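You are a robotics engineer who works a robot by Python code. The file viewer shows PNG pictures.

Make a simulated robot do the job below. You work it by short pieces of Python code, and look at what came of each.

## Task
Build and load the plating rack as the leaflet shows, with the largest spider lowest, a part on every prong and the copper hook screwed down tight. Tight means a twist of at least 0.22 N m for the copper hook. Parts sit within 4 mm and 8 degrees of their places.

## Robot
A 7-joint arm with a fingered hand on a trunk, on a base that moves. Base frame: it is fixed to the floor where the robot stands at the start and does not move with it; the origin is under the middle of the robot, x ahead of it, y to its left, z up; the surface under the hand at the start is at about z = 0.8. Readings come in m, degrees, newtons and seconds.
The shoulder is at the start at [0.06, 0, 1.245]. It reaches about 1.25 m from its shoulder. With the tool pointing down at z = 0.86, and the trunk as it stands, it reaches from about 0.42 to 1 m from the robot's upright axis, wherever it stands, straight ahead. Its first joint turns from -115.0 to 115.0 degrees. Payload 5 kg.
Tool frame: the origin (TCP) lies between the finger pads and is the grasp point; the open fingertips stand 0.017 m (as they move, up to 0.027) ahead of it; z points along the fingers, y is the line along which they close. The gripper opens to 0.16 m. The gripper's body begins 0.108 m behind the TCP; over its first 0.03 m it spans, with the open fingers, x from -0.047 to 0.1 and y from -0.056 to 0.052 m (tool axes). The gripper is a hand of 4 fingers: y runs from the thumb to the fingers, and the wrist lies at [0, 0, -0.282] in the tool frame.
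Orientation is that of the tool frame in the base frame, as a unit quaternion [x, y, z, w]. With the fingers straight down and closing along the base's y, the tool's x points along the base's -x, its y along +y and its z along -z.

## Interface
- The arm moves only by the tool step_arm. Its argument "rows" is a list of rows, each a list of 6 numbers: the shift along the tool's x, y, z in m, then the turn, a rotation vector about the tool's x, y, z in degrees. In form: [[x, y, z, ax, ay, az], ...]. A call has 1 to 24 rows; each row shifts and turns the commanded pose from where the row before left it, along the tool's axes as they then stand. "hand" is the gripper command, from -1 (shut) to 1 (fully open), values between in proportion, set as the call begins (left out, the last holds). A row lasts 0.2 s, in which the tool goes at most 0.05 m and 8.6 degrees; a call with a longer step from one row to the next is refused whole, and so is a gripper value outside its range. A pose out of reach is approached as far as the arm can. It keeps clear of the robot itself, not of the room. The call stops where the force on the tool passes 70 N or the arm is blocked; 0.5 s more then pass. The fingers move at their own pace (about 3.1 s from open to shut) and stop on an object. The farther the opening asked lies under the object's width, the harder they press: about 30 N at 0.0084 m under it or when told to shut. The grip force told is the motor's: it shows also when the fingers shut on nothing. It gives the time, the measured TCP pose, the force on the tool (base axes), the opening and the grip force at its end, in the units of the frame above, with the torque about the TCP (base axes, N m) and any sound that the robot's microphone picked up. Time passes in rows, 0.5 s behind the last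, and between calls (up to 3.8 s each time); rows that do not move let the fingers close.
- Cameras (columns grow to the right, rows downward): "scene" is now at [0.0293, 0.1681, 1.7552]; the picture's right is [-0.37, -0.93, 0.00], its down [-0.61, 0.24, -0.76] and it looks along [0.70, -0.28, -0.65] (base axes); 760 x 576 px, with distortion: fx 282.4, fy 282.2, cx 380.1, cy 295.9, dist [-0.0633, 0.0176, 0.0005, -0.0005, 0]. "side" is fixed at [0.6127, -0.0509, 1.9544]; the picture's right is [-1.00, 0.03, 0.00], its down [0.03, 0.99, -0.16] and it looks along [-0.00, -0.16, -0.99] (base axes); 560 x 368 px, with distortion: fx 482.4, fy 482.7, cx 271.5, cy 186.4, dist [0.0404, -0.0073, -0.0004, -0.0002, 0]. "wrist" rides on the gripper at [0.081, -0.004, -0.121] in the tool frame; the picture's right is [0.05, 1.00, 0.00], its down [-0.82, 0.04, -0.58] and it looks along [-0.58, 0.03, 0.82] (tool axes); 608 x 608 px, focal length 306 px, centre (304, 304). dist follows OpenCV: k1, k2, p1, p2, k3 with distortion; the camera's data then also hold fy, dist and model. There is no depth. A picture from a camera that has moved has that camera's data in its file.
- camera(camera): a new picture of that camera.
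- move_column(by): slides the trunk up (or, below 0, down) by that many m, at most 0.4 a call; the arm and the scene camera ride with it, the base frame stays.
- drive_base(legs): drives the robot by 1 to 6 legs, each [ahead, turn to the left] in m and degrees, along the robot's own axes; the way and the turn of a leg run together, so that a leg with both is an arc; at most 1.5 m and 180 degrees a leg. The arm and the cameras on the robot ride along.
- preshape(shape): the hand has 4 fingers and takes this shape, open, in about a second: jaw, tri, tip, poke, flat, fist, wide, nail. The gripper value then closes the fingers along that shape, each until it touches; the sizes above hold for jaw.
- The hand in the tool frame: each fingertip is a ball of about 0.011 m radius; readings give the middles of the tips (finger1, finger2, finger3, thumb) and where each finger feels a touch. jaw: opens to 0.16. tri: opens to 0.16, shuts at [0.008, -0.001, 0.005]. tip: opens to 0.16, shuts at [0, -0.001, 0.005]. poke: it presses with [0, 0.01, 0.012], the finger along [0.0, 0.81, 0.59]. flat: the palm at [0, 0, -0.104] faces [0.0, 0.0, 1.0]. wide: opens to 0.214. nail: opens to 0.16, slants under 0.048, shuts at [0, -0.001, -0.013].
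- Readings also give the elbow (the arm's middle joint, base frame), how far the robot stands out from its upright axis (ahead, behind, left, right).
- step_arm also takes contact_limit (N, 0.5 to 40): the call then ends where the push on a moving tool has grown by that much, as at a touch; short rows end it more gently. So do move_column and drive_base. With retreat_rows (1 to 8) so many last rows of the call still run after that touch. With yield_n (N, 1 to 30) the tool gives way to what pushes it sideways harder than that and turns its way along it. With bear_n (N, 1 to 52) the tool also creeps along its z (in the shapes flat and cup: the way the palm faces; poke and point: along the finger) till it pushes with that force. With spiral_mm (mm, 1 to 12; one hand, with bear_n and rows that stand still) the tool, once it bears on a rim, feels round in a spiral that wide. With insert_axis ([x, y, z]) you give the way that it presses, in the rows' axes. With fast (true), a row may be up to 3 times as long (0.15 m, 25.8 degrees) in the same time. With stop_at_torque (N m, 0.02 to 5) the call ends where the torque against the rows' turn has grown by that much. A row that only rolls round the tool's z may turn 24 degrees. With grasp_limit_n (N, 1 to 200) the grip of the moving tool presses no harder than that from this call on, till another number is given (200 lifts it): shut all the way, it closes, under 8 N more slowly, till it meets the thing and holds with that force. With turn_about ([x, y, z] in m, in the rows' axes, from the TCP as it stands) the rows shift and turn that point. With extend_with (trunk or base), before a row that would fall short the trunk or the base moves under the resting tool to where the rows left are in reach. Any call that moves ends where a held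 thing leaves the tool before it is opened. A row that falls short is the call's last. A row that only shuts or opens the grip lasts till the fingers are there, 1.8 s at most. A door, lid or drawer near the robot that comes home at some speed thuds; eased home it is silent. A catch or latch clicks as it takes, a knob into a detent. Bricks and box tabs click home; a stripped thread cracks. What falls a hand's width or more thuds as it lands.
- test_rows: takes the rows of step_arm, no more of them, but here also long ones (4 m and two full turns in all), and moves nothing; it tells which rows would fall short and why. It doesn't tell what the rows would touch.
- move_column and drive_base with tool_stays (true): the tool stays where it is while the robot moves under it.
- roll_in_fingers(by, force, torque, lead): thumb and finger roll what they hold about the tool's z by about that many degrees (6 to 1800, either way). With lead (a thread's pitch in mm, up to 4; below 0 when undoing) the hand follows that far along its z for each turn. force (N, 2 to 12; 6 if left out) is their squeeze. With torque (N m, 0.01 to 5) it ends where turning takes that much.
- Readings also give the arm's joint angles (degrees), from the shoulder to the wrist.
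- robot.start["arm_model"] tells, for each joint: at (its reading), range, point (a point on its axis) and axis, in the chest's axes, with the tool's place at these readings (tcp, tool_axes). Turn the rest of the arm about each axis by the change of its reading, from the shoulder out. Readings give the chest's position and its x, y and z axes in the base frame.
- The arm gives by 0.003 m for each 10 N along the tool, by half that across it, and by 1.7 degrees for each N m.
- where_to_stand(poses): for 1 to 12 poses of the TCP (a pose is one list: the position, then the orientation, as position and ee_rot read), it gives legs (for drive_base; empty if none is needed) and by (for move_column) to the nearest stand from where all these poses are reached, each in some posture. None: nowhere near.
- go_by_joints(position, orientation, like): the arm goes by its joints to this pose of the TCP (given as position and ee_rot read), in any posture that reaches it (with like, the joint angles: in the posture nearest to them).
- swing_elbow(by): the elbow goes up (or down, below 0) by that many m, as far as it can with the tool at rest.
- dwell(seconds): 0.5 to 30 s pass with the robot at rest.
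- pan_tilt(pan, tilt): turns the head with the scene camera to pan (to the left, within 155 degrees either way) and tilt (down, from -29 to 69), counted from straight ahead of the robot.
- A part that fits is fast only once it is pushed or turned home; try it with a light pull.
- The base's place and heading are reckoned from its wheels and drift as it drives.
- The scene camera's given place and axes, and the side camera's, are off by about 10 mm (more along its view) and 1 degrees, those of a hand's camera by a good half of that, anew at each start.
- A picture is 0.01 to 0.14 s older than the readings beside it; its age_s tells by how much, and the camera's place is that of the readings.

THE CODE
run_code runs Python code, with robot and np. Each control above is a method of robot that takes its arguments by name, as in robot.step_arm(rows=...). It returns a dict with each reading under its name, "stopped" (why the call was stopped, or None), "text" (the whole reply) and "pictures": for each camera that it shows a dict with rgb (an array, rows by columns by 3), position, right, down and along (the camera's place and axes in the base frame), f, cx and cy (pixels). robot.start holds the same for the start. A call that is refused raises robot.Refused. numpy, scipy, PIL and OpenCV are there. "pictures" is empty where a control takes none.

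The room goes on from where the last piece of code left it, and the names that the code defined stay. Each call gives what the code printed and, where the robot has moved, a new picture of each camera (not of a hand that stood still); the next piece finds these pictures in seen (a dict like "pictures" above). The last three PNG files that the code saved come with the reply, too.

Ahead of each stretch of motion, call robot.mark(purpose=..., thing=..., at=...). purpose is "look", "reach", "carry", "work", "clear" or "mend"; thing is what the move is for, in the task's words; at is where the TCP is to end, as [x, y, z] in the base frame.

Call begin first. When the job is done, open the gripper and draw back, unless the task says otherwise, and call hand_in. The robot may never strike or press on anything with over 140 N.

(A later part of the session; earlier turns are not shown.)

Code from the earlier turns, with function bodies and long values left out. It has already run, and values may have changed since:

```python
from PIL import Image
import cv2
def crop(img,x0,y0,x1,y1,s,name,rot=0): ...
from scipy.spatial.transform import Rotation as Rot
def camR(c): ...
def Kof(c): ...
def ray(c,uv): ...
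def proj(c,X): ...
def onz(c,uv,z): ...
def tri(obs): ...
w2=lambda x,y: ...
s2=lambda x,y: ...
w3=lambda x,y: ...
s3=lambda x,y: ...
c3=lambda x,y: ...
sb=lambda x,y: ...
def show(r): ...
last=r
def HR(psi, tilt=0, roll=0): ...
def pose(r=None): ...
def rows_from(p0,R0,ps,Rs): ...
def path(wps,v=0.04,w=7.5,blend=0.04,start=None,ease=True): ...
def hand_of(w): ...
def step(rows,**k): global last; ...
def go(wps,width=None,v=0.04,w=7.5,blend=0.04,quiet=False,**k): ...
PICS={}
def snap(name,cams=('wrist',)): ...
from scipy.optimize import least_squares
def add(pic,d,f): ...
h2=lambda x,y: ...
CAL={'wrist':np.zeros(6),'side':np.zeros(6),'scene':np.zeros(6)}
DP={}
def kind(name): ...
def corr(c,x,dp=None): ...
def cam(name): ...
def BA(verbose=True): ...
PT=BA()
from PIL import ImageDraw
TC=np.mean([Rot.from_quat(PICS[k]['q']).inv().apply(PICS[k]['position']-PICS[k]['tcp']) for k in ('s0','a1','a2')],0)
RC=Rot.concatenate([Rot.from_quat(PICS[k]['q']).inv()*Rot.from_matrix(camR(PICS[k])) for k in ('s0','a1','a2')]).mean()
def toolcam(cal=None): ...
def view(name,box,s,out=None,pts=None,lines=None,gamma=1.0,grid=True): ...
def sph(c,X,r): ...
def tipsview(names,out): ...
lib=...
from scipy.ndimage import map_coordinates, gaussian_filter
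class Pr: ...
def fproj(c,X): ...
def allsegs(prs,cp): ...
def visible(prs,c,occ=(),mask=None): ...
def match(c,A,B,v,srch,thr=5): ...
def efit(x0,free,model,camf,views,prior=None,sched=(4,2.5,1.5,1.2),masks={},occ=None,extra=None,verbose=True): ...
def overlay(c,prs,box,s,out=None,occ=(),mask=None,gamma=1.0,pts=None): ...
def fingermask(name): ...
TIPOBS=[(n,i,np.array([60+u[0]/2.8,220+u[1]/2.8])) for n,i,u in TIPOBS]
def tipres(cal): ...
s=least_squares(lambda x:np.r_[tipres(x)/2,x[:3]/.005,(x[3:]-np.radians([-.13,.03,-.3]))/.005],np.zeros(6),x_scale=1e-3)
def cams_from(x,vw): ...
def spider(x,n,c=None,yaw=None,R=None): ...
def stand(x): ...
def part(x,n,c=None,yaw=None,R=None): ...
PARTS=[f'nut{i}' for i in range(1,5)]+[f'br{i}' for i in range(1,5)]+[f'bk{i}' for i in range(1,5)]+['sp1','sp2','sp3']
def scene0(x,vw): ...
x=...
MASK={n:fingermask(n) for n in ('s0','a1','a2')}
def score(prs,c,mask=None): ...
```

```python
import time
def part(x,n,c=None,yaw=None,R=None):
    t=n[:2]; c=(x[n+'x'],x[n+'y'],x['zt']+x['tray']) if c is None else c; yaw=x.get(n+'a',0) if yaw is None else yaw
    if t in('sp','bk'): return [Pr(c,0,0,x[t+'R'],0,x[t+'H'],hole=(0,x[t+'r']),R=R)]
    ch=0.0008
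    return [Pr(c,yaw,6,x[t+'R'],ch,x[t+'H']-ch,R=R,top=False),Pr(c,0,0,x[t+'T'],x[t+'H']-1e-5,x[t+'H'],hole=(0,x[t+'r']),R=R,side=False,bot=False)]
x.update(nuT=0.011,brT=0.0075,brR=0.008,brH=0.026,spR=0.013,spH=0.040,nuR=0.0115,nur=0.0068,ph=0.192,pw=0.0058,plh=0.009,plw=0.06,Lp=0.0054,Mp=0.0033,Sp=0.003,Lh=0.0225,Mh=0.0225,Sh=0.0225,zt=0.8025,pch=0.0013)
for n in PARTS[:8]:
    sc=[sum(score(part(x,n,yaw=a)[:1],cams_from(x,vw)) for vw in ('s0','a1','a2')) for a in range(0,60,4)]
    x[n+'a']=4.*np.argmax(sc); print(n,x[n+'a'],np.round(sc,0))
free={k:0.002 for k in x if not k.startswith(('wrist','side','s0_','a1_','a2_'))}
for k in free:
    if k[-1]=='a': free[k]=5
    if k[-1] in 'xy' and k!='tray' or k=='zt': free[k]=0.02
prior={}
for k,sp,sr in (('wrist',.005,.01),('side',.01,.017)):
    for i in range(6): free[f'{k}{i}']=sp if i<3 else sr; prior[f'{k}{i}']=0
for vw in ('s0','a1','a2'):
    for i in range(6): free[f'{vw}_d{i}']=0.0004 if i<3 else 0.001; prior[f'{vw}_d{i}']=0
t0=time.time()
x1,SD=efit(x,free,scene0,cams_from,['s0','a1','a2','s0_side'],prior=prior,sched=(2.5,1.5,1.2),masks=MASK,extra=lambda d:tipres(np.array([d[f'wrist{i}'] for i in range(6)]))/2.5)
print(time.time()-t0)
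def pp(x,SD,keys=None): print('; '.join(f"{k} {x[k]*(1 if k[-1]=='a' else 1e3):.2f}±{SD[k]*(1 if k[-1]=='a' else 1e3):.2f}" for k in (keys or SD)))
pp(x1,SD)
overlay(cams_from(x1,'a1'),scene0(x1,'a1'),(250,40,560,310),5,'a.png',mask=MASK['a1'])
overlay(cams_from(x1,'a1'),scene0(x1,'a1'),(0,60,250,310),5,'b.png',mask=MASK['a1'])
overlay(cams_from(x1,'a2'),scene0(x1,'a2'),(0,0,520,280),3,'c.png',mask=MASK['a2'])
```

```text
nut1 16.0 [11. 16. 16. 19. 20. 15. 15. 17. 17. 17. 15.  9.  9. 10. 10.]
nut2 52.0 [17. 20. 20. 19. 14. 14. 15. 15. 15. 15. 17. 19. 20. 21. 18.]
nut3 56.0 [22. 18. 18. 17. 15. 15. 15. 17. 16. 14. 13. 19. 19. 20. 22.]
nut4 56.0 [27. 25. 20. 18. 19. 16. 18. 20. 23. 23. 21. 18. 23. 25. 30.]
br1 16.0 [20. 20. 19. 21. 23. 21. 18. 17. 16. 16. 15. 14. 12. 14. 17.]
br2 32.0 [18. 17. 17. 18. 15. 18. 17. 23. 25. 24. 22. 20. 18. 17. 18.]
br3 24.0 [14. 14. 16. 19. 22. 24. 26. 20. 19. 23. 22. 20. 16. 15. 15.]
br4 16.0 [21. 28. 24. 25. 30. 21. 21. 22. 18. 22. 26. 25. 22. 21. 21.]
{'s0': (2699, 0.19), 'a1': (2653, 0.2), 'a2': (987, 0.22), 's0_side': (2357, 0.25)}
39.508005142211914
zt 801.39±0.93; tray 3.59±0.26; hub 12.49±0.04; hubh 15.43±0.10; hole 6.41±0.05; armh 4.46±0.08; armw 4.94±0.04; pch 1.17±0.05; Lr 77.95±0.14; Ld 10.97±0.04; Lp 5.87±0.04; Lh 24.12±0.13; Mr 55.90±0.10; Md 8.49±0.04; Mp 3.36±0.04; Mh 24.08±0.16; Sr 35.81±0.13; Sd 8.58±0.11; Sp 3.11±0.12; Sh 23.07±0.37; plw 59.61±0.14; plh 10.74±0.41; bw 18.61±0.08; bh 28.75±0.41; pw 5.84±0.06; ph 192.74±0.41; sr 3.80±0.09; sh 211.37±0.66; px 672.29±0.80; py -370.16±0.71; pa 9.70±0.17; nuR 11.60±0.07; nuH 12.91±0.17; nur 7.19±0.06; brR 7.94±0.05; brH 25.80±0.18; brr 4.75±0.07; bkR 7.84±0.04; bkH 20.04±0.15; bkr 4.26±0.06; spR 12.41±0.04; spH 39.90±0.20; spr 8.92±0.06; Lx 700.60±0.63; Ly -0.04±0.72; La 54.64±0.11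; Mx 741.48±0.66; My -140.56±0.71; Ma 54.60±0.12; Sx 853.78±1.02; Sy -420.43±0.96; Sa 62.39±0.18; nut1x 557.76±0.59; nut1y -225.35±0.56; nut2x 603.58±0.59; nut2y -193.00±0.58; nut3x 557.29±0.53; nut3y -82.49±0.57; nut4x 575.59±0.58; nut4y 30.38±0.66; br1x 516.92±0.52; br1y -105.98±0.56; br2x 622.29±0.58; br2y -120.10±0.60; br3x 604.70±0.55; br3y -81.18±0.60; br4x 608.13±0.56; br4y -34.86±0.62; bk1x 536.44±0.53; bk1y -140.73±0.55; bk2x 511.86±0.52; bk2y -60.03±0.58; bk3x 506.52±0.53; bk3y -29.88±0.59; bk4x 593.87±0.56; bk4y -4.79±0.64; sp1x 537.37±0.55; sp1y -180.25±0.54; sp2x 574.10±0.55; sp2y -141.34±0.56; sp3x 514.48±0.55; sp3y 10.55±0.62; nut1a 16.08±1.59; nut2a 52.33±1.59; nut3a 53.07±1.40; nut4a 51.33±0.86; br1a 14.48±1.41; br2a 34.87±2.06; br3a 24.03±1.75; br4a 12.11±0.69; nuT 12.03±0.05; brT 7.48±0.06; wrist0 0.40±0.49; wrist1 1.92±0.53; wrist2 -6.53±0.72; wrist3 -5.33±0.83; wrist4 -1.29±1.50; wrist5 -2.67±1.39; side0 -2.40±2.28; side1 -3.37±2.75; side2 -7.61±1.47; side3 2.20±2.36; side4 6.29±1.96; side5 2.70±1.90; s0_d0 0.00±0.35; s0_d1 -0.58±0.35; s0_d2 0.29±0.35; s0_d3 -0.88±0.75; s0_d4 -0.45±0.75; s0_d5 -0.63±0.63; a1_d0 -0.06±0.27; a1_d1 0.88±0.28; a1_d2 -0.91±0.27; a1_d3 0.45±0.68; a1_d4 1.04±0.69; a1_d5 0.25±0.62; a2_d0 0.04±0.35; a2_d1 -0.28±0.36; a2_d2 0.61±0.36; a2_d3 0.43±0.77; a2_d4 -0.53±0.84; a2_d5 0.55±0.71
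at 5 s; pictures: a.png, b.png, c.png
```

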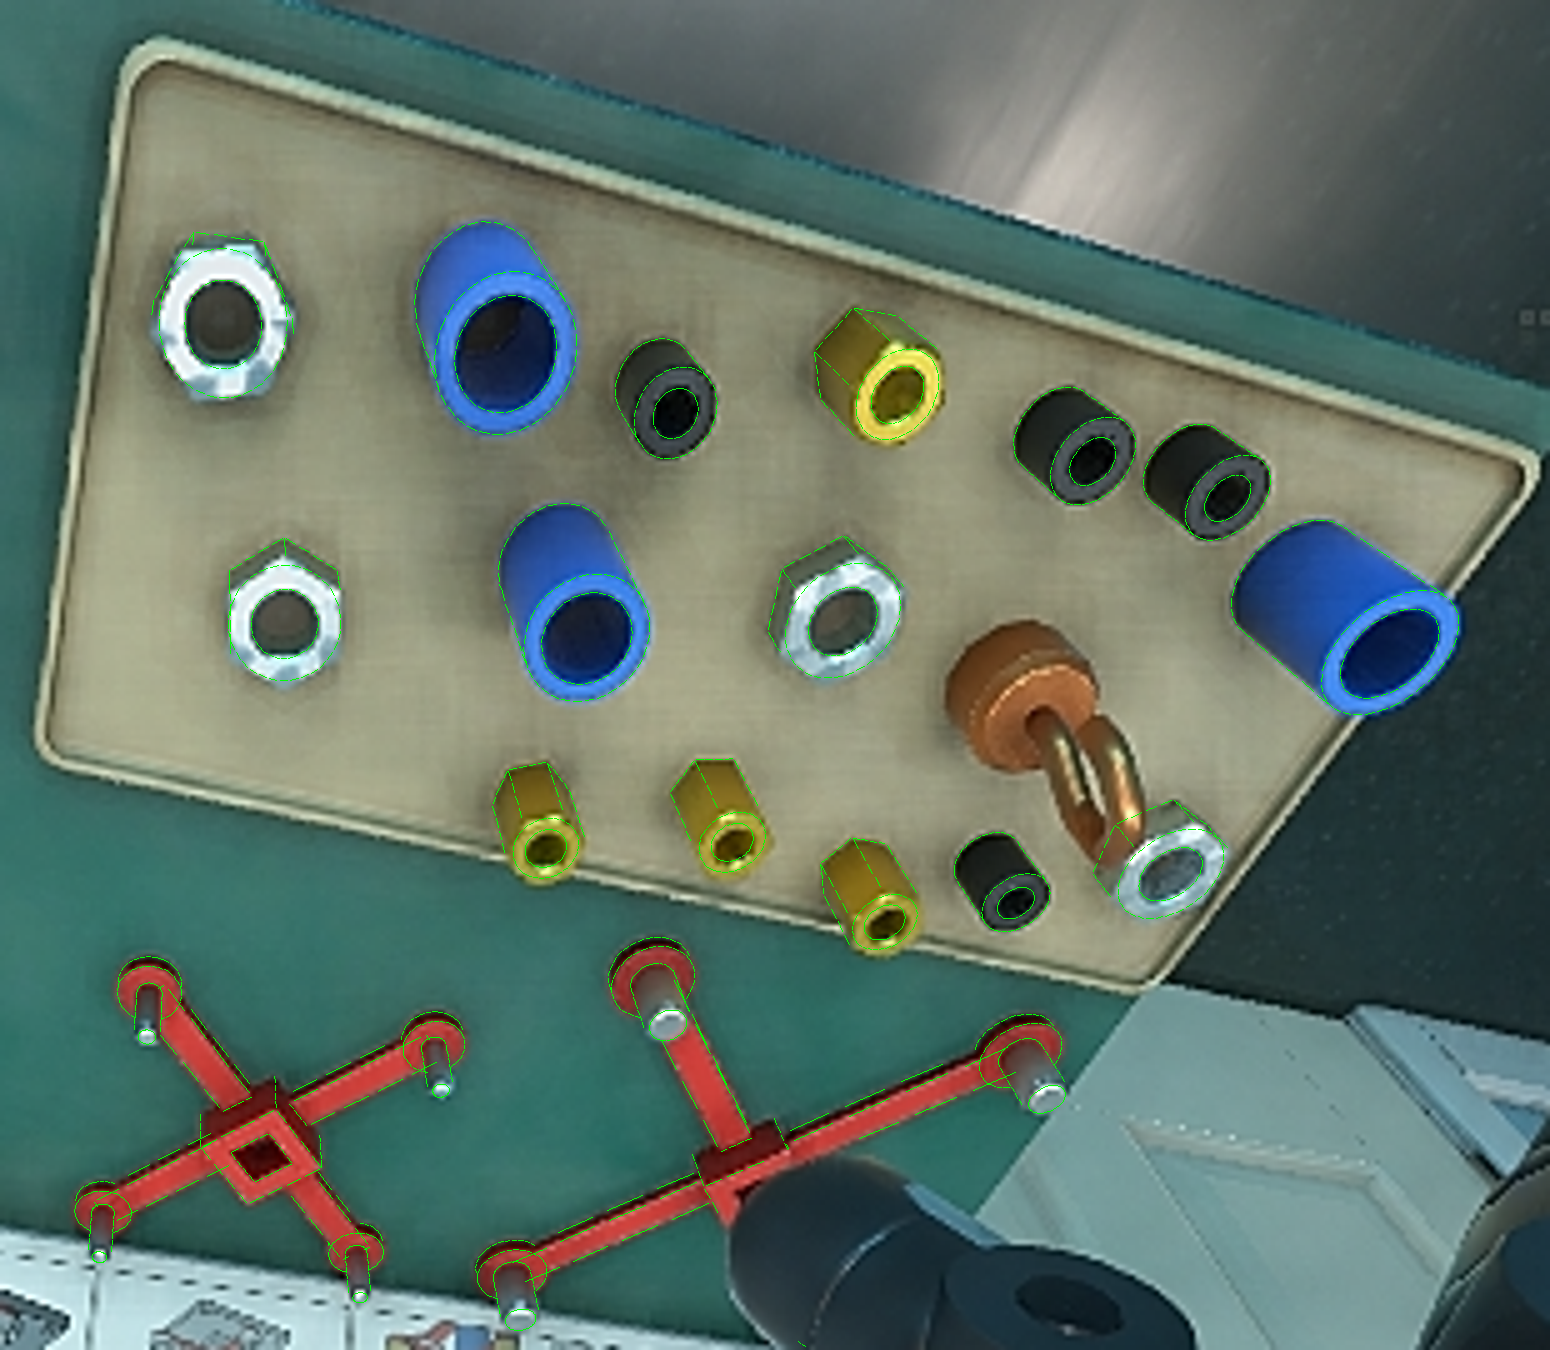

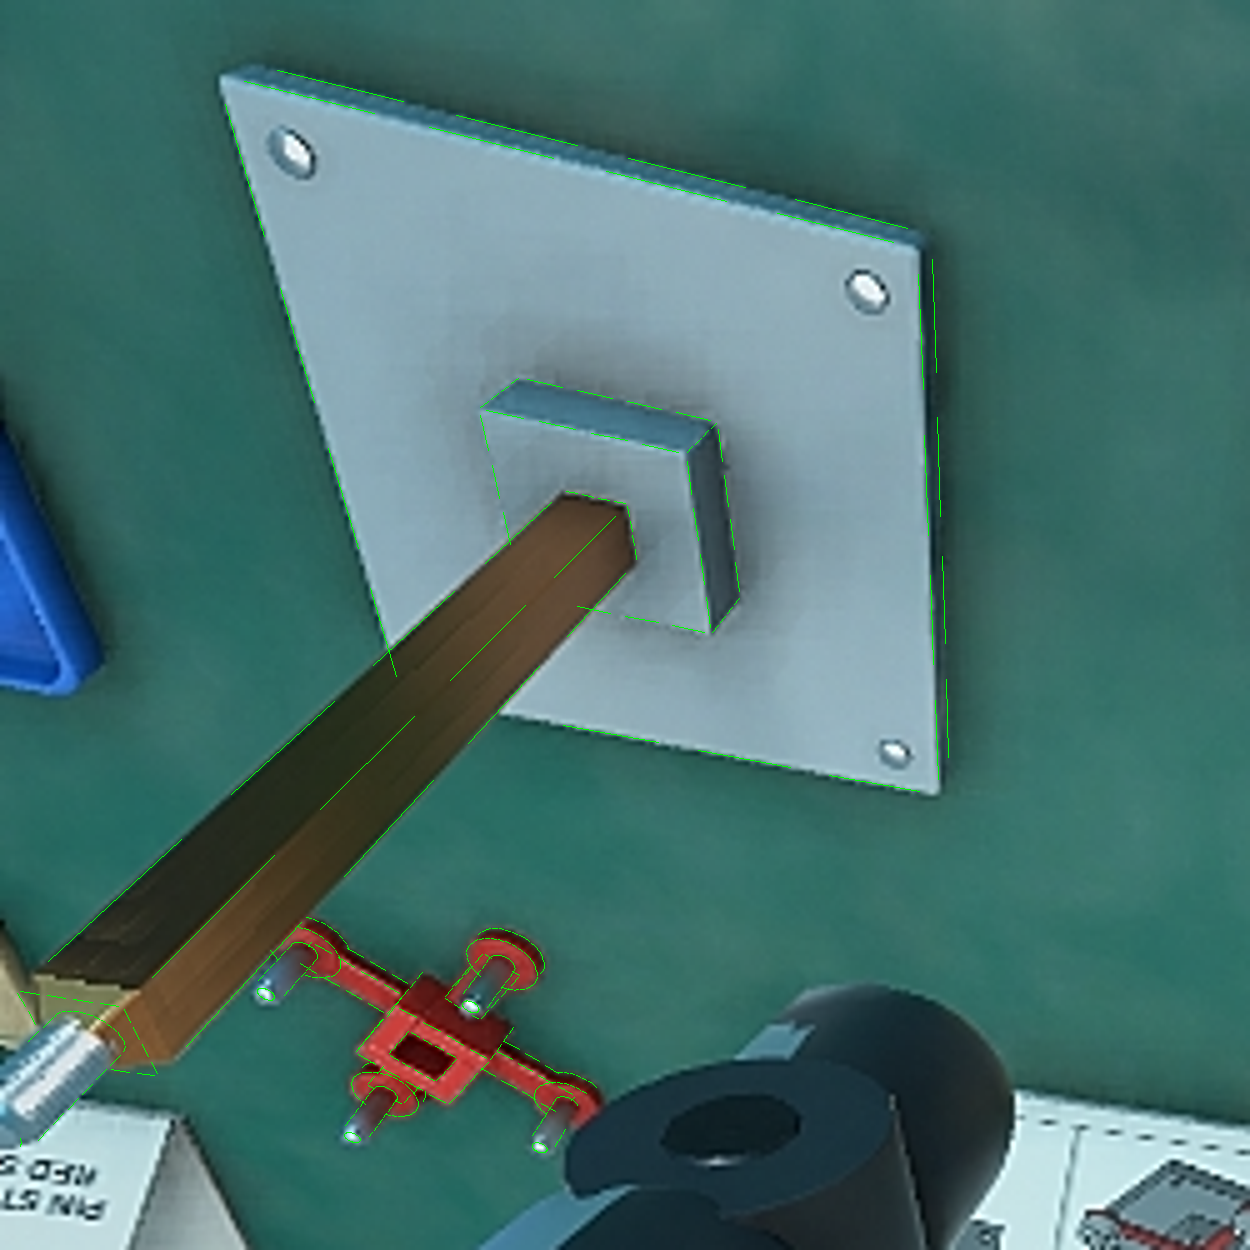

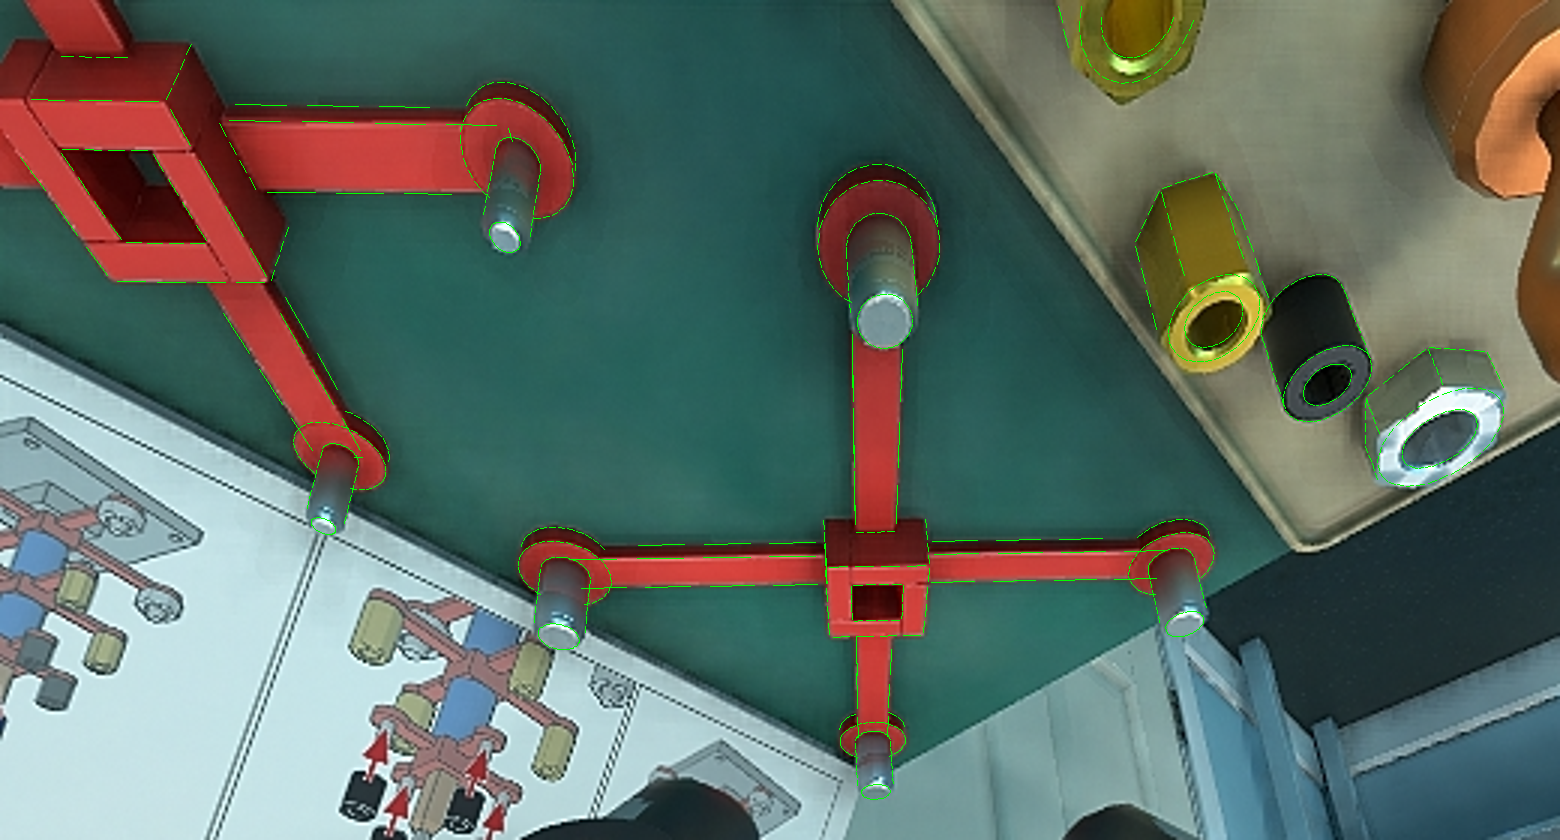

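```python
x=x1
for k in ('wrist','side'): CAL[k]=np.array([x[f'{k}{i}'] for i in range(6)])
for vw in ('s0','a1','a2'): DP[vw]=np.array([x[f'{vw}_d{i}'] for i in range(6)])
tc=toolcam(); print(tc['position'])
def onx(uv,xx):
    v=ray(tc,uv); return tc['position']+v*(xx-tc['position'][0])/v[0]
for nm,uv,xx in [('a2 f dist',(843,590),.010),('a2 f mid',(975,718),.011),('a2 t dist',(392,572),.012),('a2 t mid',(195,675),.016),('a1 f dist',(925,602),.010),('a1 t dist',(293,571),.012),('a1 t mid',(125,700),.016),('f1 dist',(1198,512),.04),('f1 mid',(1205,607),.041),('s0 f dist',(1000,610),.01),('s0 t dist',(195,565),.012),('s0 t mid',(176,684),.016),('a2 f base',(890,1045),.011),('a2 t base',(290,1030),.014)]:
    print(nm,onx(np.array(uv)/2,xx))
# hook
print(tri([(cam('a1'),(250+1035/5,40+715/5)),(cam('a2'),(1045/2,75/2)),(cam('s0'),(350+950/6,100+485/6))]))
print(tri([(cam('a1'),(250+1120/5,40+850/5)),(cam('a2'),(1095/2,240/2)),(cam('s0'),(350+1058/6,100+548/6))]))
print(onz(cam('s0_side'),(180+835/7,170+700/7),0.86),onz(cam('s0_side'),(180+775/7,170+765/7),0.86))
for nm,uv in [('leaf_bl',(255,888)),('leaf_br',(1298,708))]: print(nm,onz(cam('s0_side'),sb(*uv),0.802))
print(tri([(cam('s0_side'),sb(1397,82)),(cam('s0'),(470-955/6,490-103/6))]))
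print('tray',[onz(cam('s0_side'),(180+a/7,170+b/7),0.808) for a,b in [(480,150),(860,70),(1050,945),(655,1030)]])
print('card2',[onz(cam('s0_side'),(60+a/6,b/6),0.802) for a,b in [(490,545),(175,603)]],tri([(cam('s0_side'),(60+78/6,415/6)),(cam('s0'),(260-146/4,450-60/4))]))
```

```text
[ 0.0834 -0.0043 -0.1291]
a2 f dist [ 0.01    0.0521 -0.0154]
a2 f mid [ 0.011   0.0621 -0.0552]
a2 t dist [ 0.012  -0.0464 -0.0197]
a2 t mid [ 0.016  -0.0653 -0.0578]
a1 f dist [ 0.01    0.0694 -0.0187]
a1 t dist [ 0.012  -0.0665 -0.021 ]
a1 t mid [ 0.016  -0.0722 -0.0637]
f1 dist [ 0.04    0.1023 -0.0311]
f1 mid [ 0.041   0.0765 -0.0635]
s0 f dist [ 0.01    0.0853 -0.0205]
s0 t dist [ 0.012  -0.0868 -0.0205]
s0 t mid [ 0.016  -0.067  -0.0599]
a2 f base [ 0.011   0.029  -0.1038]
a2 t base [ 0.014  -0.0315 -0.1048]
(array([ 0.5561, -0.0334,  0.8263]), [array([0.7, 0.9]), array([ 0.1, -2.9]), array([-0.1, -0.1])])
(array([ 0.5606, -0.0294,  0.8715]), [array([ 0.3, -0.9]), array([ 1. , -2.4]), array([0.4, 1. ])])
[ 0.5464 -0.0427  0.86  ] [ 0.5664 -0.0229  0.86  ]
leaf_bl [0.7605 0.0765 0.802 ]
leaf_br [ 0.8313 -0.339   0.802 ]
(array([ 0.9789, -0.311 ,  1.066 ]), [array([0. , 0.1]), array([-0.1,  0. ])])
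tray [array([ 0.6586, -0.2329,  0.808 ]), array([ 0.526 , -0.2572,  0.808 ]), array([0.4749, 0.0397, 0.808 ]), array([0.607 , 0.0631, 0.808 ])]
card2 [array([ 0.9205, -0.4962,  0.802 ]), array([ 1.0498, -0.4739,  0.802 ])] (array([ 1.0185, -0.4786,  0.9804]), [array([0. , 0.3]), array([-0.3,  0.1])])
at 5 s; pictures: none, as the robot has not moved
```

```python
def hand_caps(w):
    fy=w/2+0.011; ty=-(w/2+0.013); al=np.radians(np.interp(w,[0,.05,.1,.16],[53,39,22,-10])); at=np.radians(np.interp(w,[0,.05,.1,.16],[34,20,7,-12]))
    F=[(0,.029,-.104),(0,np.interp(w,[0,.05,.1],[.052,.062,.066]),np.interp(w,[0,.05,.1],[-.049,-.055,-.059])),(0,fy+.027*np.sin(al),.006-.027*np.cos(al)),(0,fy,.006)]
    T=[(0,-.031,-.105),(0,np.interp(w,[0,.05,.1],[-.055,-.065,-.072]),np.interp(w,[0,.05,.1],[-.051,-.058,-.063])),(0,ty-.025*np.sin(at),.004-.025*np.cos(at)),(0,ty,.004)]
    o=[]
    for nm,ch,rs in [('fin',F,(.014,.0125,.011)),('thumb',T,(.017,.014,.012))]+[(f'spare{s:+d}',[(s*.03,.029,-.104),(s*.03,.0765,-.0635),(s*.03,.102,-.031),(s*.03,.124,-.0145)],(.014,.0125,.011)) for s in(1,-1)]:
        for i in range(3): o.append((f'{nm}{i}',np.array(ch[i]),np.array(ch[i+1]),rs[i]))
    o.append(('arm',np.array([0,0,-.19]),np.array([0,0,-.30]),.045))
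    return o
HBOX=[('palm',np.array([-.05,-.056,-.167]),np.array([.05,.052,-.104])),('cam',np.array([.05,-.028,-.155]),np.array([.103,.02,-.108])),('box',np.array([-.075,-.012,-.18]),np.array([-.045,.012,-.14]))]
def hand_sdf(Pt,w):
    D=[];N=[]
    for nm,a,b,r in hand_caps(w):
        t=np.clip((Pt-a)@(b-a)/((b-a)@(b-a)),0,1); D.append(np.linalg.norm(Pt-a-t[:,None]*(b-a),axis=1).min()-r); N.append(nm)
    for nm,lo,hi in HBOX:
        q=np.maximum(lo-Pt,Pt-hi); D.append((np.linalg.norm(np.maximum(q,0),axis=1)+np.minimum(q.max(1),0)).min()); N.append(nm)
    i=int(np.argmin(D)); return D[i],N[i]
def cloud(prs,st=0.004):
    o=[]
    for p in prs:
        V=p.poly(p.n or 12,p.r if p.n else p.r*np.cos(np.pi/12),p.ry); V2=np.roll(V,-1,0); Q=[]
        for a,b in zip(V,V2):
            k=max(1,int(np.linalg.norm(b-a)/st)); Q+=[a+(b-a)*i/k for i in range(k)]
        Q=np.array(Q)
        for z in np.linspace(p.z0,p.z1,max(2,int((p.z1-p.z0)/st)+1)): o.append(np.c_[Q,np.full(len(Q),z)]@p.M.T+p.c)
    return np.vstack(o)
def quad(a,b,c,d,n=30):
    u,v=np.meshgrid(np.linspace(0,1,n),np.linspace(0,1,n)); u=u.ravel()[:,None];v=v.ravel()[:,None]; a,b,c,d=map(np.array,(a,b,c,d))
    return (1-v)*((1-u)*a+u*b)+v*((1-u)*d+u*c)
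def seg(a,b,n=60): return np.linspace(a,b,n)
OB={n:cloud(part(x,n)) for n in PARTS}
OB['stand']=cloud(stand(x)); 
for n in 'LMS': OB[n]=cloud(spider(x,n))
OB['hook']=cloud([Pr((0.5561,-0.033,0.805),0,0,.014,0,.022),Pr((0.5561,-0.033,0.805),45,4,.018,.022,.072,ry=.004)])
bl,br=np.array([0.7605,0.0765,0.802]),np.array([0.8313,-0.339,0.802]); tr=np.array([0.9789,-0.311,1.066]); OB['leaflet']=quad(bl,br,tr,tr+bl-br,60)
a=np.array([0.9205,-0.4962,0.802]); t=np.array([1.0185,-0.4786,0.9804]); dv=np.array([.17,-.985,0])*.28; OB['card2']=quad(a,a+dv,t+dv,t,40)
TR=[np.array(v) for v in [(0.6586,-0.2329,0.809),(0.526,-0.2572,0.809),(0.4749,0.0397,0.809),(0.607,0.0631,0.809)]]; OB['rim']=np.vstack([seg(TR[i],TR[(i+1)%4],100) for i in range(4)])
OB['wall']=quad((0.96,0.3,.8),(1.13,-0.7,.8),(1.13,-0.7,1.4),(0.96,0.3,1.4),40)
OB['other']=np.vstack([quad(onz(cam('s0_side'),(60+855/6,555/6),.81),onz(cam('s0_side'),(60+1300/6,465/6),.81),onz(cam('s0_side'),(60+1190/6,0),.81),onz(cam('s0_side'),(60+750/6,15/6),.81),30)+[0,0,.012],quad(*[onz(cam('s0_side'),(60+a/6,b/6),.81) for a,b in[(540,488),(772,440),(690,5),(462,50)]],20)+[0,0,.012]])
def clear(p,R,w,skip=(),top=4,only=None):
    o=[]
    for k,Q in OB.items():
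        if k in skip or (only and k not in only): continue
        Q=Q[np.linalg.norm(Q-p,axis=1)<0.36]
        if len(Q): d,nm=hand_sdf(R.inv().apply(Q-p),w); o.append((round(float(d)*1e3,1),k,nm))
    return sorted(o)[:top]
GC=np.array([0,-0.001,0.005])
def tcp_for(g,R): return np.array(g)-R.apply(GC)
for roll in (2,3,5,7):
    R=HR(54.6,31,roll); g=np.array([x['Lx'],x['Ly'],x['zt']+0.016]); print(roll,tcp_for(g,R),clear(tcp_for(g,R),R,0.04,top=6))
R=HR(9.7,31,3); g=np.array([x['px'],x['py'],x['zt']+x['bh']+0.016]); 
OB['posttop']=cloud([Pr((x['px'],x['py'],x['zt']),x['pa'],4,.006,.07,.193),Pr((x['px'],x['py'],x['zt']),0,0,.004,.19,.2115)])
print(clear(tcp_for(g,R),R,0.025,top=6))
```

```text
2 [ 0.6984 -0.0016  0.8217] [(-5.7, 'nut4', 'spare+12'), (0.1, 'L', 'thumb2'), (9.2, 'rim', 'spare+12'), (9.8, 'bk4', 'spare+11'), (22.2, 'hook', 'spare+10'), (25.1, 'br4', 'spare+10')]
3 [ 0.6985 -0.0017  0.8217] [(-3.6, 'nut4', 'spare+12'), (-0.4, 'L', 'thumb2'), (10.9, 'bk4', 'spare+11'), (10.9, 'rim', 'spare+12'), (22.5, 'hook', 'spare+10'), (25.9, 'br4', 'spare+10')]
5 [ 0.6986 -0.0018  0.8217] [(-1.4, 'L', 'thumb2'), (0.7, 'nut4', 'spare+12'), (13.1, 'bk4', 'spare+11'), (14.4, 'rim', 'spare+12'), (23.3, 'hook', 'spare+10'), (27.7, 'br4', 'spare+10')]
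7 [ 0.6987 -0.0019  0.8218] [(-2.4, 'L', 'thumb2'), (5.0, 'nut4', 'spare+12'), (15.4, 'bk4', 'spare+11'), (18.2, 'rim', 'spare+12'), (24.2, 'hook', 'spare+10'), (29.0, 'br2', 'cam')]
[(4.7, 'stand', 'thumb2'), (6.4, 'posttop', 'box'), (35.6, 'rim', 'spare+12'), (50.2, 'nut2', 'spare+12'), (52.4, 'nut1', 'spare+12'), (80.8, 'M', 'spare-12')]
at 5 s; pictures: none, as the robot has not moved
```

```python
for psi in (54.6,52,50,48):
  for roll in (3,4.5):
    for tilt in (29,31):
        R=HR(psi,tilt,roll); g=np.array([x['Lx'],x['Ly'],x['zt']+0.0165]); print(psi,roll,tilt,clear(tcp_for(g,R),R,0.04,top=3))
R=HR(9.7,29,3); g=np.array([x['px'],x['py'],x['zt']+x['bh']+0.016]); print(clear(tcp_for(g,R),R,0.025,top=2))
```

```text
54.6 3 29 [(-1.9, 'nut4', 'spare+12'), (0.1, 'L', 'thumb2'), (12.2, 'rim', 'spare+12')]
54.6 3 31 [(-3.1, 'nut4', 'spare+12'), (0.1, 'L', 'thumb2'), (11.2, 'bk4', 'spare+11')]
54.6 4.5 29 [(-0.6, 'L', 'thumb2'), (1.4, 'nut4', 'spare+12'), (14.4, 'bk4', 'spare+11')]
54.6 4.5 31 [(-0.7, 'L', 'thumb2'), (0.1, 'nut4', 'spare+12'), (12.9, 'bk4', 'spare+11')]
52 3 29 [(-0.3, 'L', 'thumb2'), (0.3, 'nut4', 'spare+12'), (9.4, 'rim', 'spare+12')]
52 3 31 [(-0.7, 'nut4', 'spare+12'), (-0.3, 'L', 'thumb2'), (8.3, 'rim', 'spare+12')]
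52 4.5 29 [(-1.1, 'L', 'thumb2'), (3.0, 'nut4', 'spare+12'), (12.4, 'rim', 'spare+12')]
52 4.5 31 [(-1.2, 'L', 'thumb2'), (1.9, 'nut4', 'spare+12'), (11.2, 'rim', 'spare+12')]
50 3 29 [(-0.6, 'L', 'thumb2'), (3.2, 'nut4', 'spare+12'), (7.9, 'rim', 'spare+12')]
50 3 31 [(-0.6, 'L', 'thumb2'), (2.3, 'nut4', 'spare+12'), (6.7, 'rim', 'spare+12')]
50 4.5 29 [(-1.4, 'L', 'thumb2'), (5.6, 'nut4', 'spare+12'), (11.0, 'rim', 'spare+12')]
50 4.5 31 [(-1.4, 'L', 'thumb2'), (4.6, 'nut4', 'spare+12'), (9.8, 'rim', 'spare+12')]
48 3 29 [(-0.7, 'L', 'thumb2'), (6.5, 'nut4', 'spare+12'), (7.1, 'rim', 'spare+12')]
48 3 31 [(-0.7, 'L', 'thumb2'), (5.6, 'nut4', 'spare+12'), (5.8, 'rim', 'spare+12')]
48 4.5 29 [(-1.5, 'L', 'thumb2'), (8.6, 'nut4', 'spare+12'), (10.3, 'rim', 'spare+12')]
48 4.5 31 [(-1.5, 'L', 'thumb2'), (7.7, 'nut4', 'spare+12'), (9.1, 'rim', 'spare+12')]
[(1.2, 'posttop', 'box'), (1.7, 'stand', 'box')]
at 5 s; pictures: none, as the robot has not moved
```

```python
Rg=HR(50.5,31,4); g=np.array([x['Lx'],x['Ly'],x['zt']+0.0165]); pg=tcp_for(g,Rg); print(pg)
rows,ps,Rs=path([(pg+[0,0,0.022],Rg)],v=0.03)
for p,R in zip(ps,Rs): print(clear(p,R,0.045,top=2))
go([(pg+[0,0,0.022],Rg)],width=0.042,v=0.03)
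def tcpcam(name):
    c=PICS[name]; R=Rot.from_matrix(camR(c))*RC.inv(); return c['position']-R.apply(TC),R
def look(name,cams=('wrist',)):
    snap(name,cams); MASK[name]=fingermask(name); p,R=tcpcam(name); p0,R0=pose()
    print(name,'cam-derived tcp',p,'diff to reading (tool axes, mm)',np.round(R.inv().apply(p-p0)*1e3,1),np.round((R0.inv()*R).as_rotvec(degrees=True),2))
look('a3')
overlay(cam('a3'),scene0(x,'a3'),(0,60,608,380),2.5,'a.png',mask=MASK['a3'])
```

```text
[ 0.6984 -0.0016  0.8222]
[(35.8, 'hook', 'spare+12'), (63.2, 'sp3', 'spare+12')]
[(25.7, 'hook', 'spare+11'), (51.5, 'sp3', 'spare+12')]
[(25.5, 'hook', 'spare+11'), (35.7, 'L', 'thumb2')]
[(23.7, 'L', 'thumb2'), (26.5, 'hook', 'spare+10')]
[(18.7, 'L', 'thumb2'), (22.5, 'nut4', 'spare+12')]
t 6.5 pos [0.7005, 0.0005, 0.8406] q [-0.407, 0.873, 0.147, 0.227] F [-0.1, -0.7, 0.4] T [0.02, -0.04, 0.0] w 0.0418 gf 0.0 stop None
 tips [[0.0299, 0.1234, -0.0135], [-0.0005, 0.0306, 0.0059], [-0.0299, 0.1252, -0.0155], [0.0001, -0.0336, 0.0041]] J [43.6, 61.3, 38.1, 113.9, -16.3, 6.3, -148.2]
 rows 5 err mm [ 2.1  2.1 -3.6] deg [0.17 0.01 0.63]
a3 cam-derived tcp [0.6997 0.0005 0.8411] diff to reading (tool axes, mm) [ 0.2  0.7 -0.7] [0.16 0.02 0.1 ]
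at 6 s; pictures: scene, wrist, side, a.png
```

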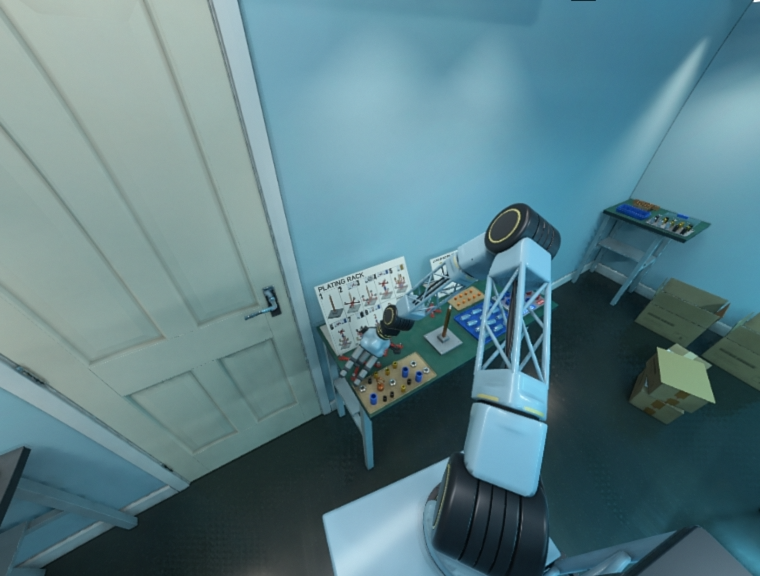

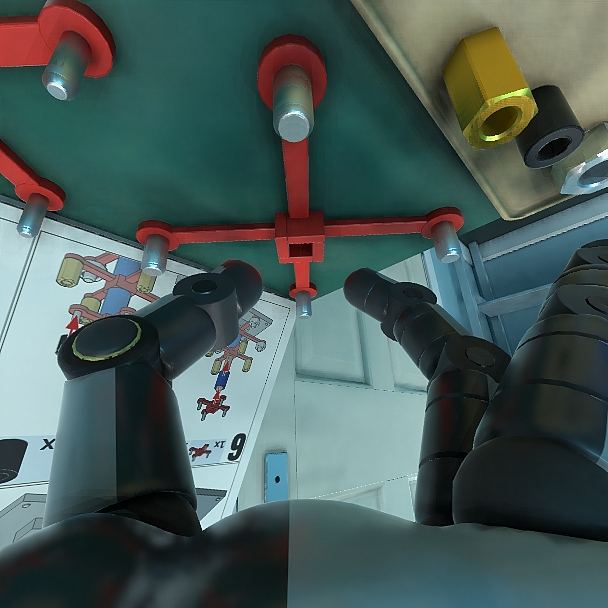

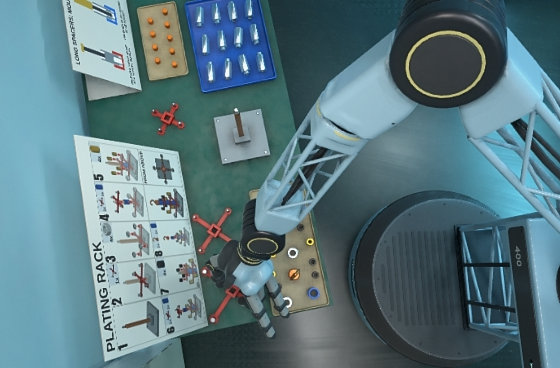

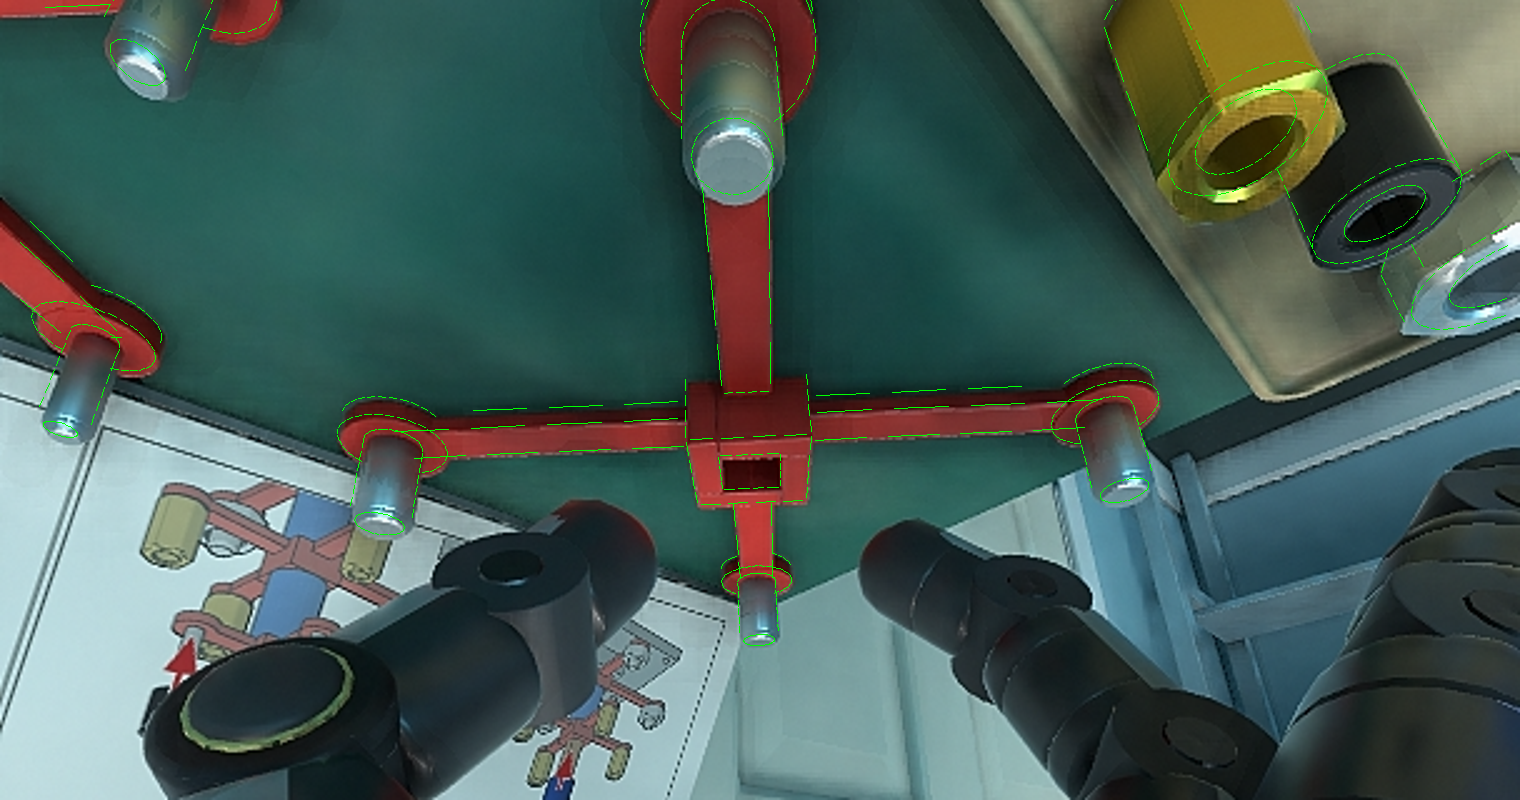

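```python
def fitcam(name,model,x,sp=0.002,sr=0.002,sched=(5,3,1.5,1.2)):
    d=dict(x); fr={}
    for i in range(6): d[f'{name}_d{i}']=0.; fr[f'{name}_d{i}']=sp if i<3 else sr
    d,SD=efit(d,fr,model,cams_from,[name],masks=MASK,sched=sched)
    DP[name]=np.array([d[f'{name}_d{i}'] for i in range(6)])
    print(' cam shift mm',np.round(DP[name][:3]*1e3,2),'deg',np.round(np.degrees(DP[name][3:]),2),'sd',np.round([SD[f'{name}_d{i}']*1e3 for i in range(3)],2))
    return d
def truepose(name):
    c=cam(name); tc=toolcam(); R=Rot.from_matrix(camR(c)@camR(tc).T); return c['position']-R.apply(tc['position']),R
d=fitcam('a3',scene0,x)
print(truepose('a3')[0],pose()[0])
overlay(cam('a3'),scene0(x,'a3'),(0,20,608,340),2.5,'a.png',mask=MASK['a3'])
```

```text
{'a3': (822, 0.31)}
 cam shift mm [-0.41 -0.89 -0.99] deg [ 0.12 -0.06 -0.04] sd [0.04 0.04 0.04]
[ 0.6994 -0.0003  0.8405] [0.7005 0.0005 0.8406]
at 6 s; pictures: a.png
```

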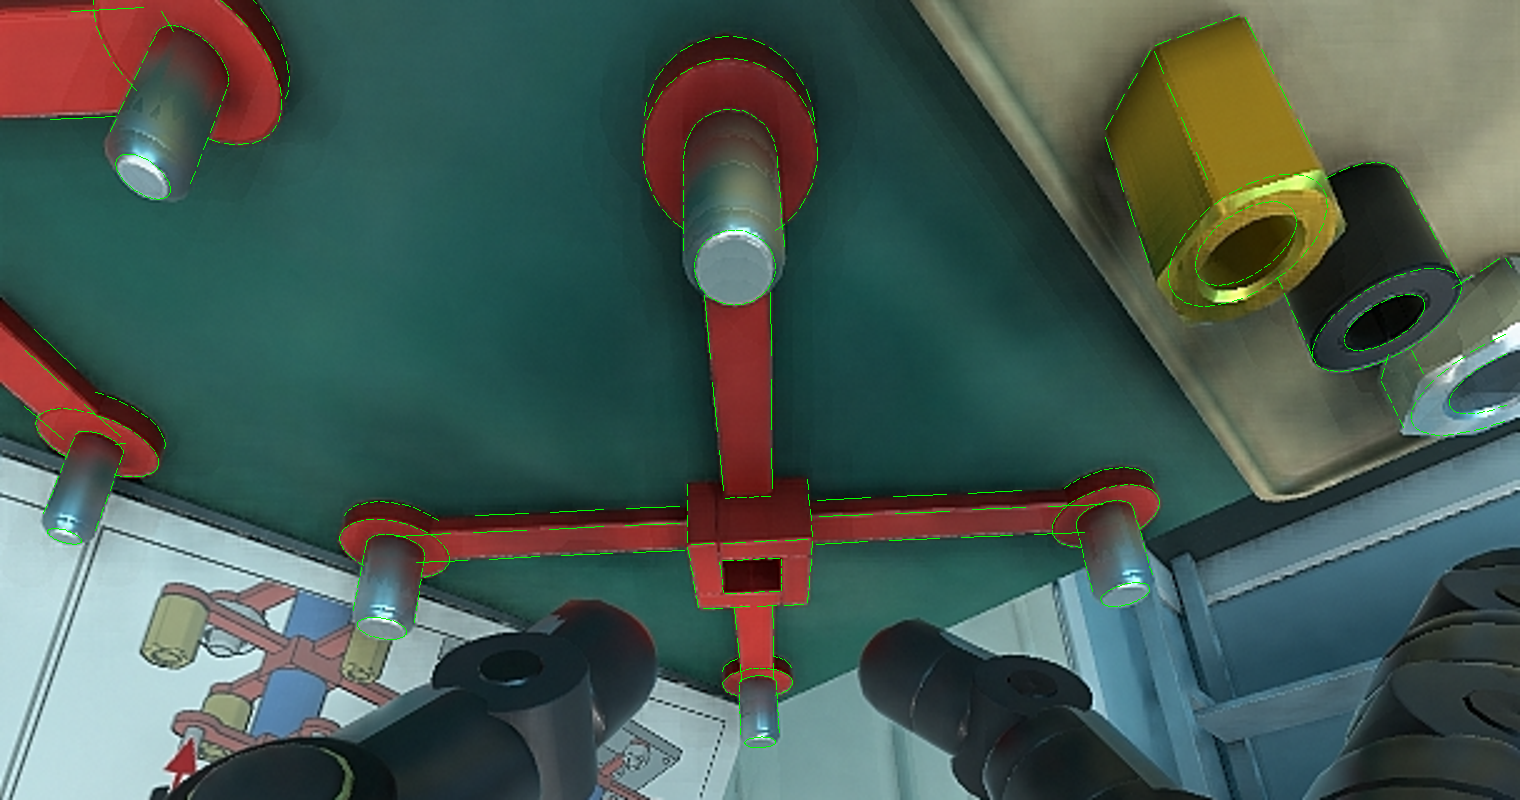

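```python
CUR=[None,None]  # best estimate of the commanded pose in the model frame
def setcur(p,R): CUR[0]=np.array(p,float); CUR[1]=R
def go(wps,width=None,v=0.04,w=7.5,blend=0.04,quiet=False,ease=True,tail=0,**k):
    rows,ps,Rs=path(wps,v,w,blend,start=tuple(CUR),ease=ease)
    rows+= [[0.]*6]*tail
    if width is not None: k['hand']=hand_of(width)
    r=step(rows,**k); p,R=pose()
    if r['stopped']: setcur(p,R)
    else: setcur(ps[-1],Rs[-1])
    if not quiet:
        print(f"t {r['time']} pos {r['position']} F {r['contact_force']} T {r['wrist_torque']} w {r['grip_width']} gf {r['gripper_force']} stop {r['stopped']} rows {len(rows)} err",np.round((p-ps[-1])*1e3,1),np.round((R*Rs[-1].inv()).as_rotvec(degrees=True),2),'J',r['joint angles'])
        ex=[l for l in r['text'].split('\n') if not l.startswith(('time','position','ee_rot','contact_force','wrist_torque','grip_width','gripper_force','shape','fingertips','joint angles','elbow','trunk','robot x','stands','chest','head','joints allow'))]
        if ex: print('  ',ex)
    return r
setcur(*truepose('a3'))
go([(pg+[0,0,0.008],Rg),(pg+[0,0,-0.003],Rg)],v=0.003,contact_limit=2.5,blend=0.003)
print(last['text'])
look('a4'); d=fitcam('a4',scene0,x); print(truepose('a4')[0])
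overlay(cam('a4'),scene0(x,'a4'),(120,180,608,380),3,'a.png',mask=MASK['a4'],gamma=.7)
```

```text
t 8.6 pos [0.6983, -0.0014, 0.8263] F [-1.0, 0.2, 3.8] T [-0.08, -0.1, 0.02] w 0.041 gf 0.1 stop stopped in row 8: the force on the tool changed by as much as was asked; the commanded pose now lies on the row's line, as far along as the tool got rows 9 err [-0.1  0.2  7.1] [-0.07 -0.25 -0.  ] J [43.1, 62.5, 37.1, 113.7, -16.9, 4.8, -147.9]
   ['touch: [-, -, -, [0.008, -0.0376, 0.0188]]', "stopped in row 8: the force on the tool changed by as much as was asked; the commanded pose now lies on the row's line, as far along as the tool got"]
time: 8.6
position: [0.6983, -0.0014, 0.8263]
ee_rot: [-0.403, 0.875, 0.143, 0.229]
contact_force: [-1.0, 0.2, 3.8]
wrist_torque: [-0.08, -0.1, 0.02]
grip_width: 0.041
gripper_force: 0.1
shape: tip
fingertips: [[0.0299, 0.1234, -0.0135], [-0.0005, 0.0306, 0.0059], [-0.0299, 0.1252, -0.0155], [0.0001, -0.0336, 0.0041]]
touch: [-, -, -, [0.008, -0.0376, 0.0188]]
joint angles: [43.1, 62.5, 37.1, 113.7, -16.9, 4.8, -147.9]
elbow: [0.4113, -0.295, 1.4433]
joints allow a turn about the tool's z of: [360.0, -80.0]
trunk travel left (down, up): [-0.6, 0.39]
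robot x, y, heading: [0.0023, 0.0032, -0.1]
stands out: [0.759, 0.31, 0.35, 0.388]
chest position: [-0.0001, 0.0008, 1.2456]
chest axes: [[1.0, 0.0, 0.0], [0.0, 1.0, 0.0001], [0.0, -0.0001, 1.0]]
head pan, tilt: [-21.5, 40.8]
stopped in row 8: the force on the tool changed by as much as was asked; the commanded pose now lies on the row's line, as far along as the tool got
a4 cam-derived tcp [ 0.6991 -0.0001  0.8275] diff to reading (tool axes, mm) [-1.9  0.3 -0.2] [0.02 0.06 0.04]
{'a4': (546, 0.49)}
 cam shift mm [-0.25  0.45 -0.31] deg [-0.42  0.28 -0.04] sd [0.05 0.06 0.06]
[ 0.6986 -0.0002  0.8259]
at 9 s; pictures: scene, wrist, side, a.png
```

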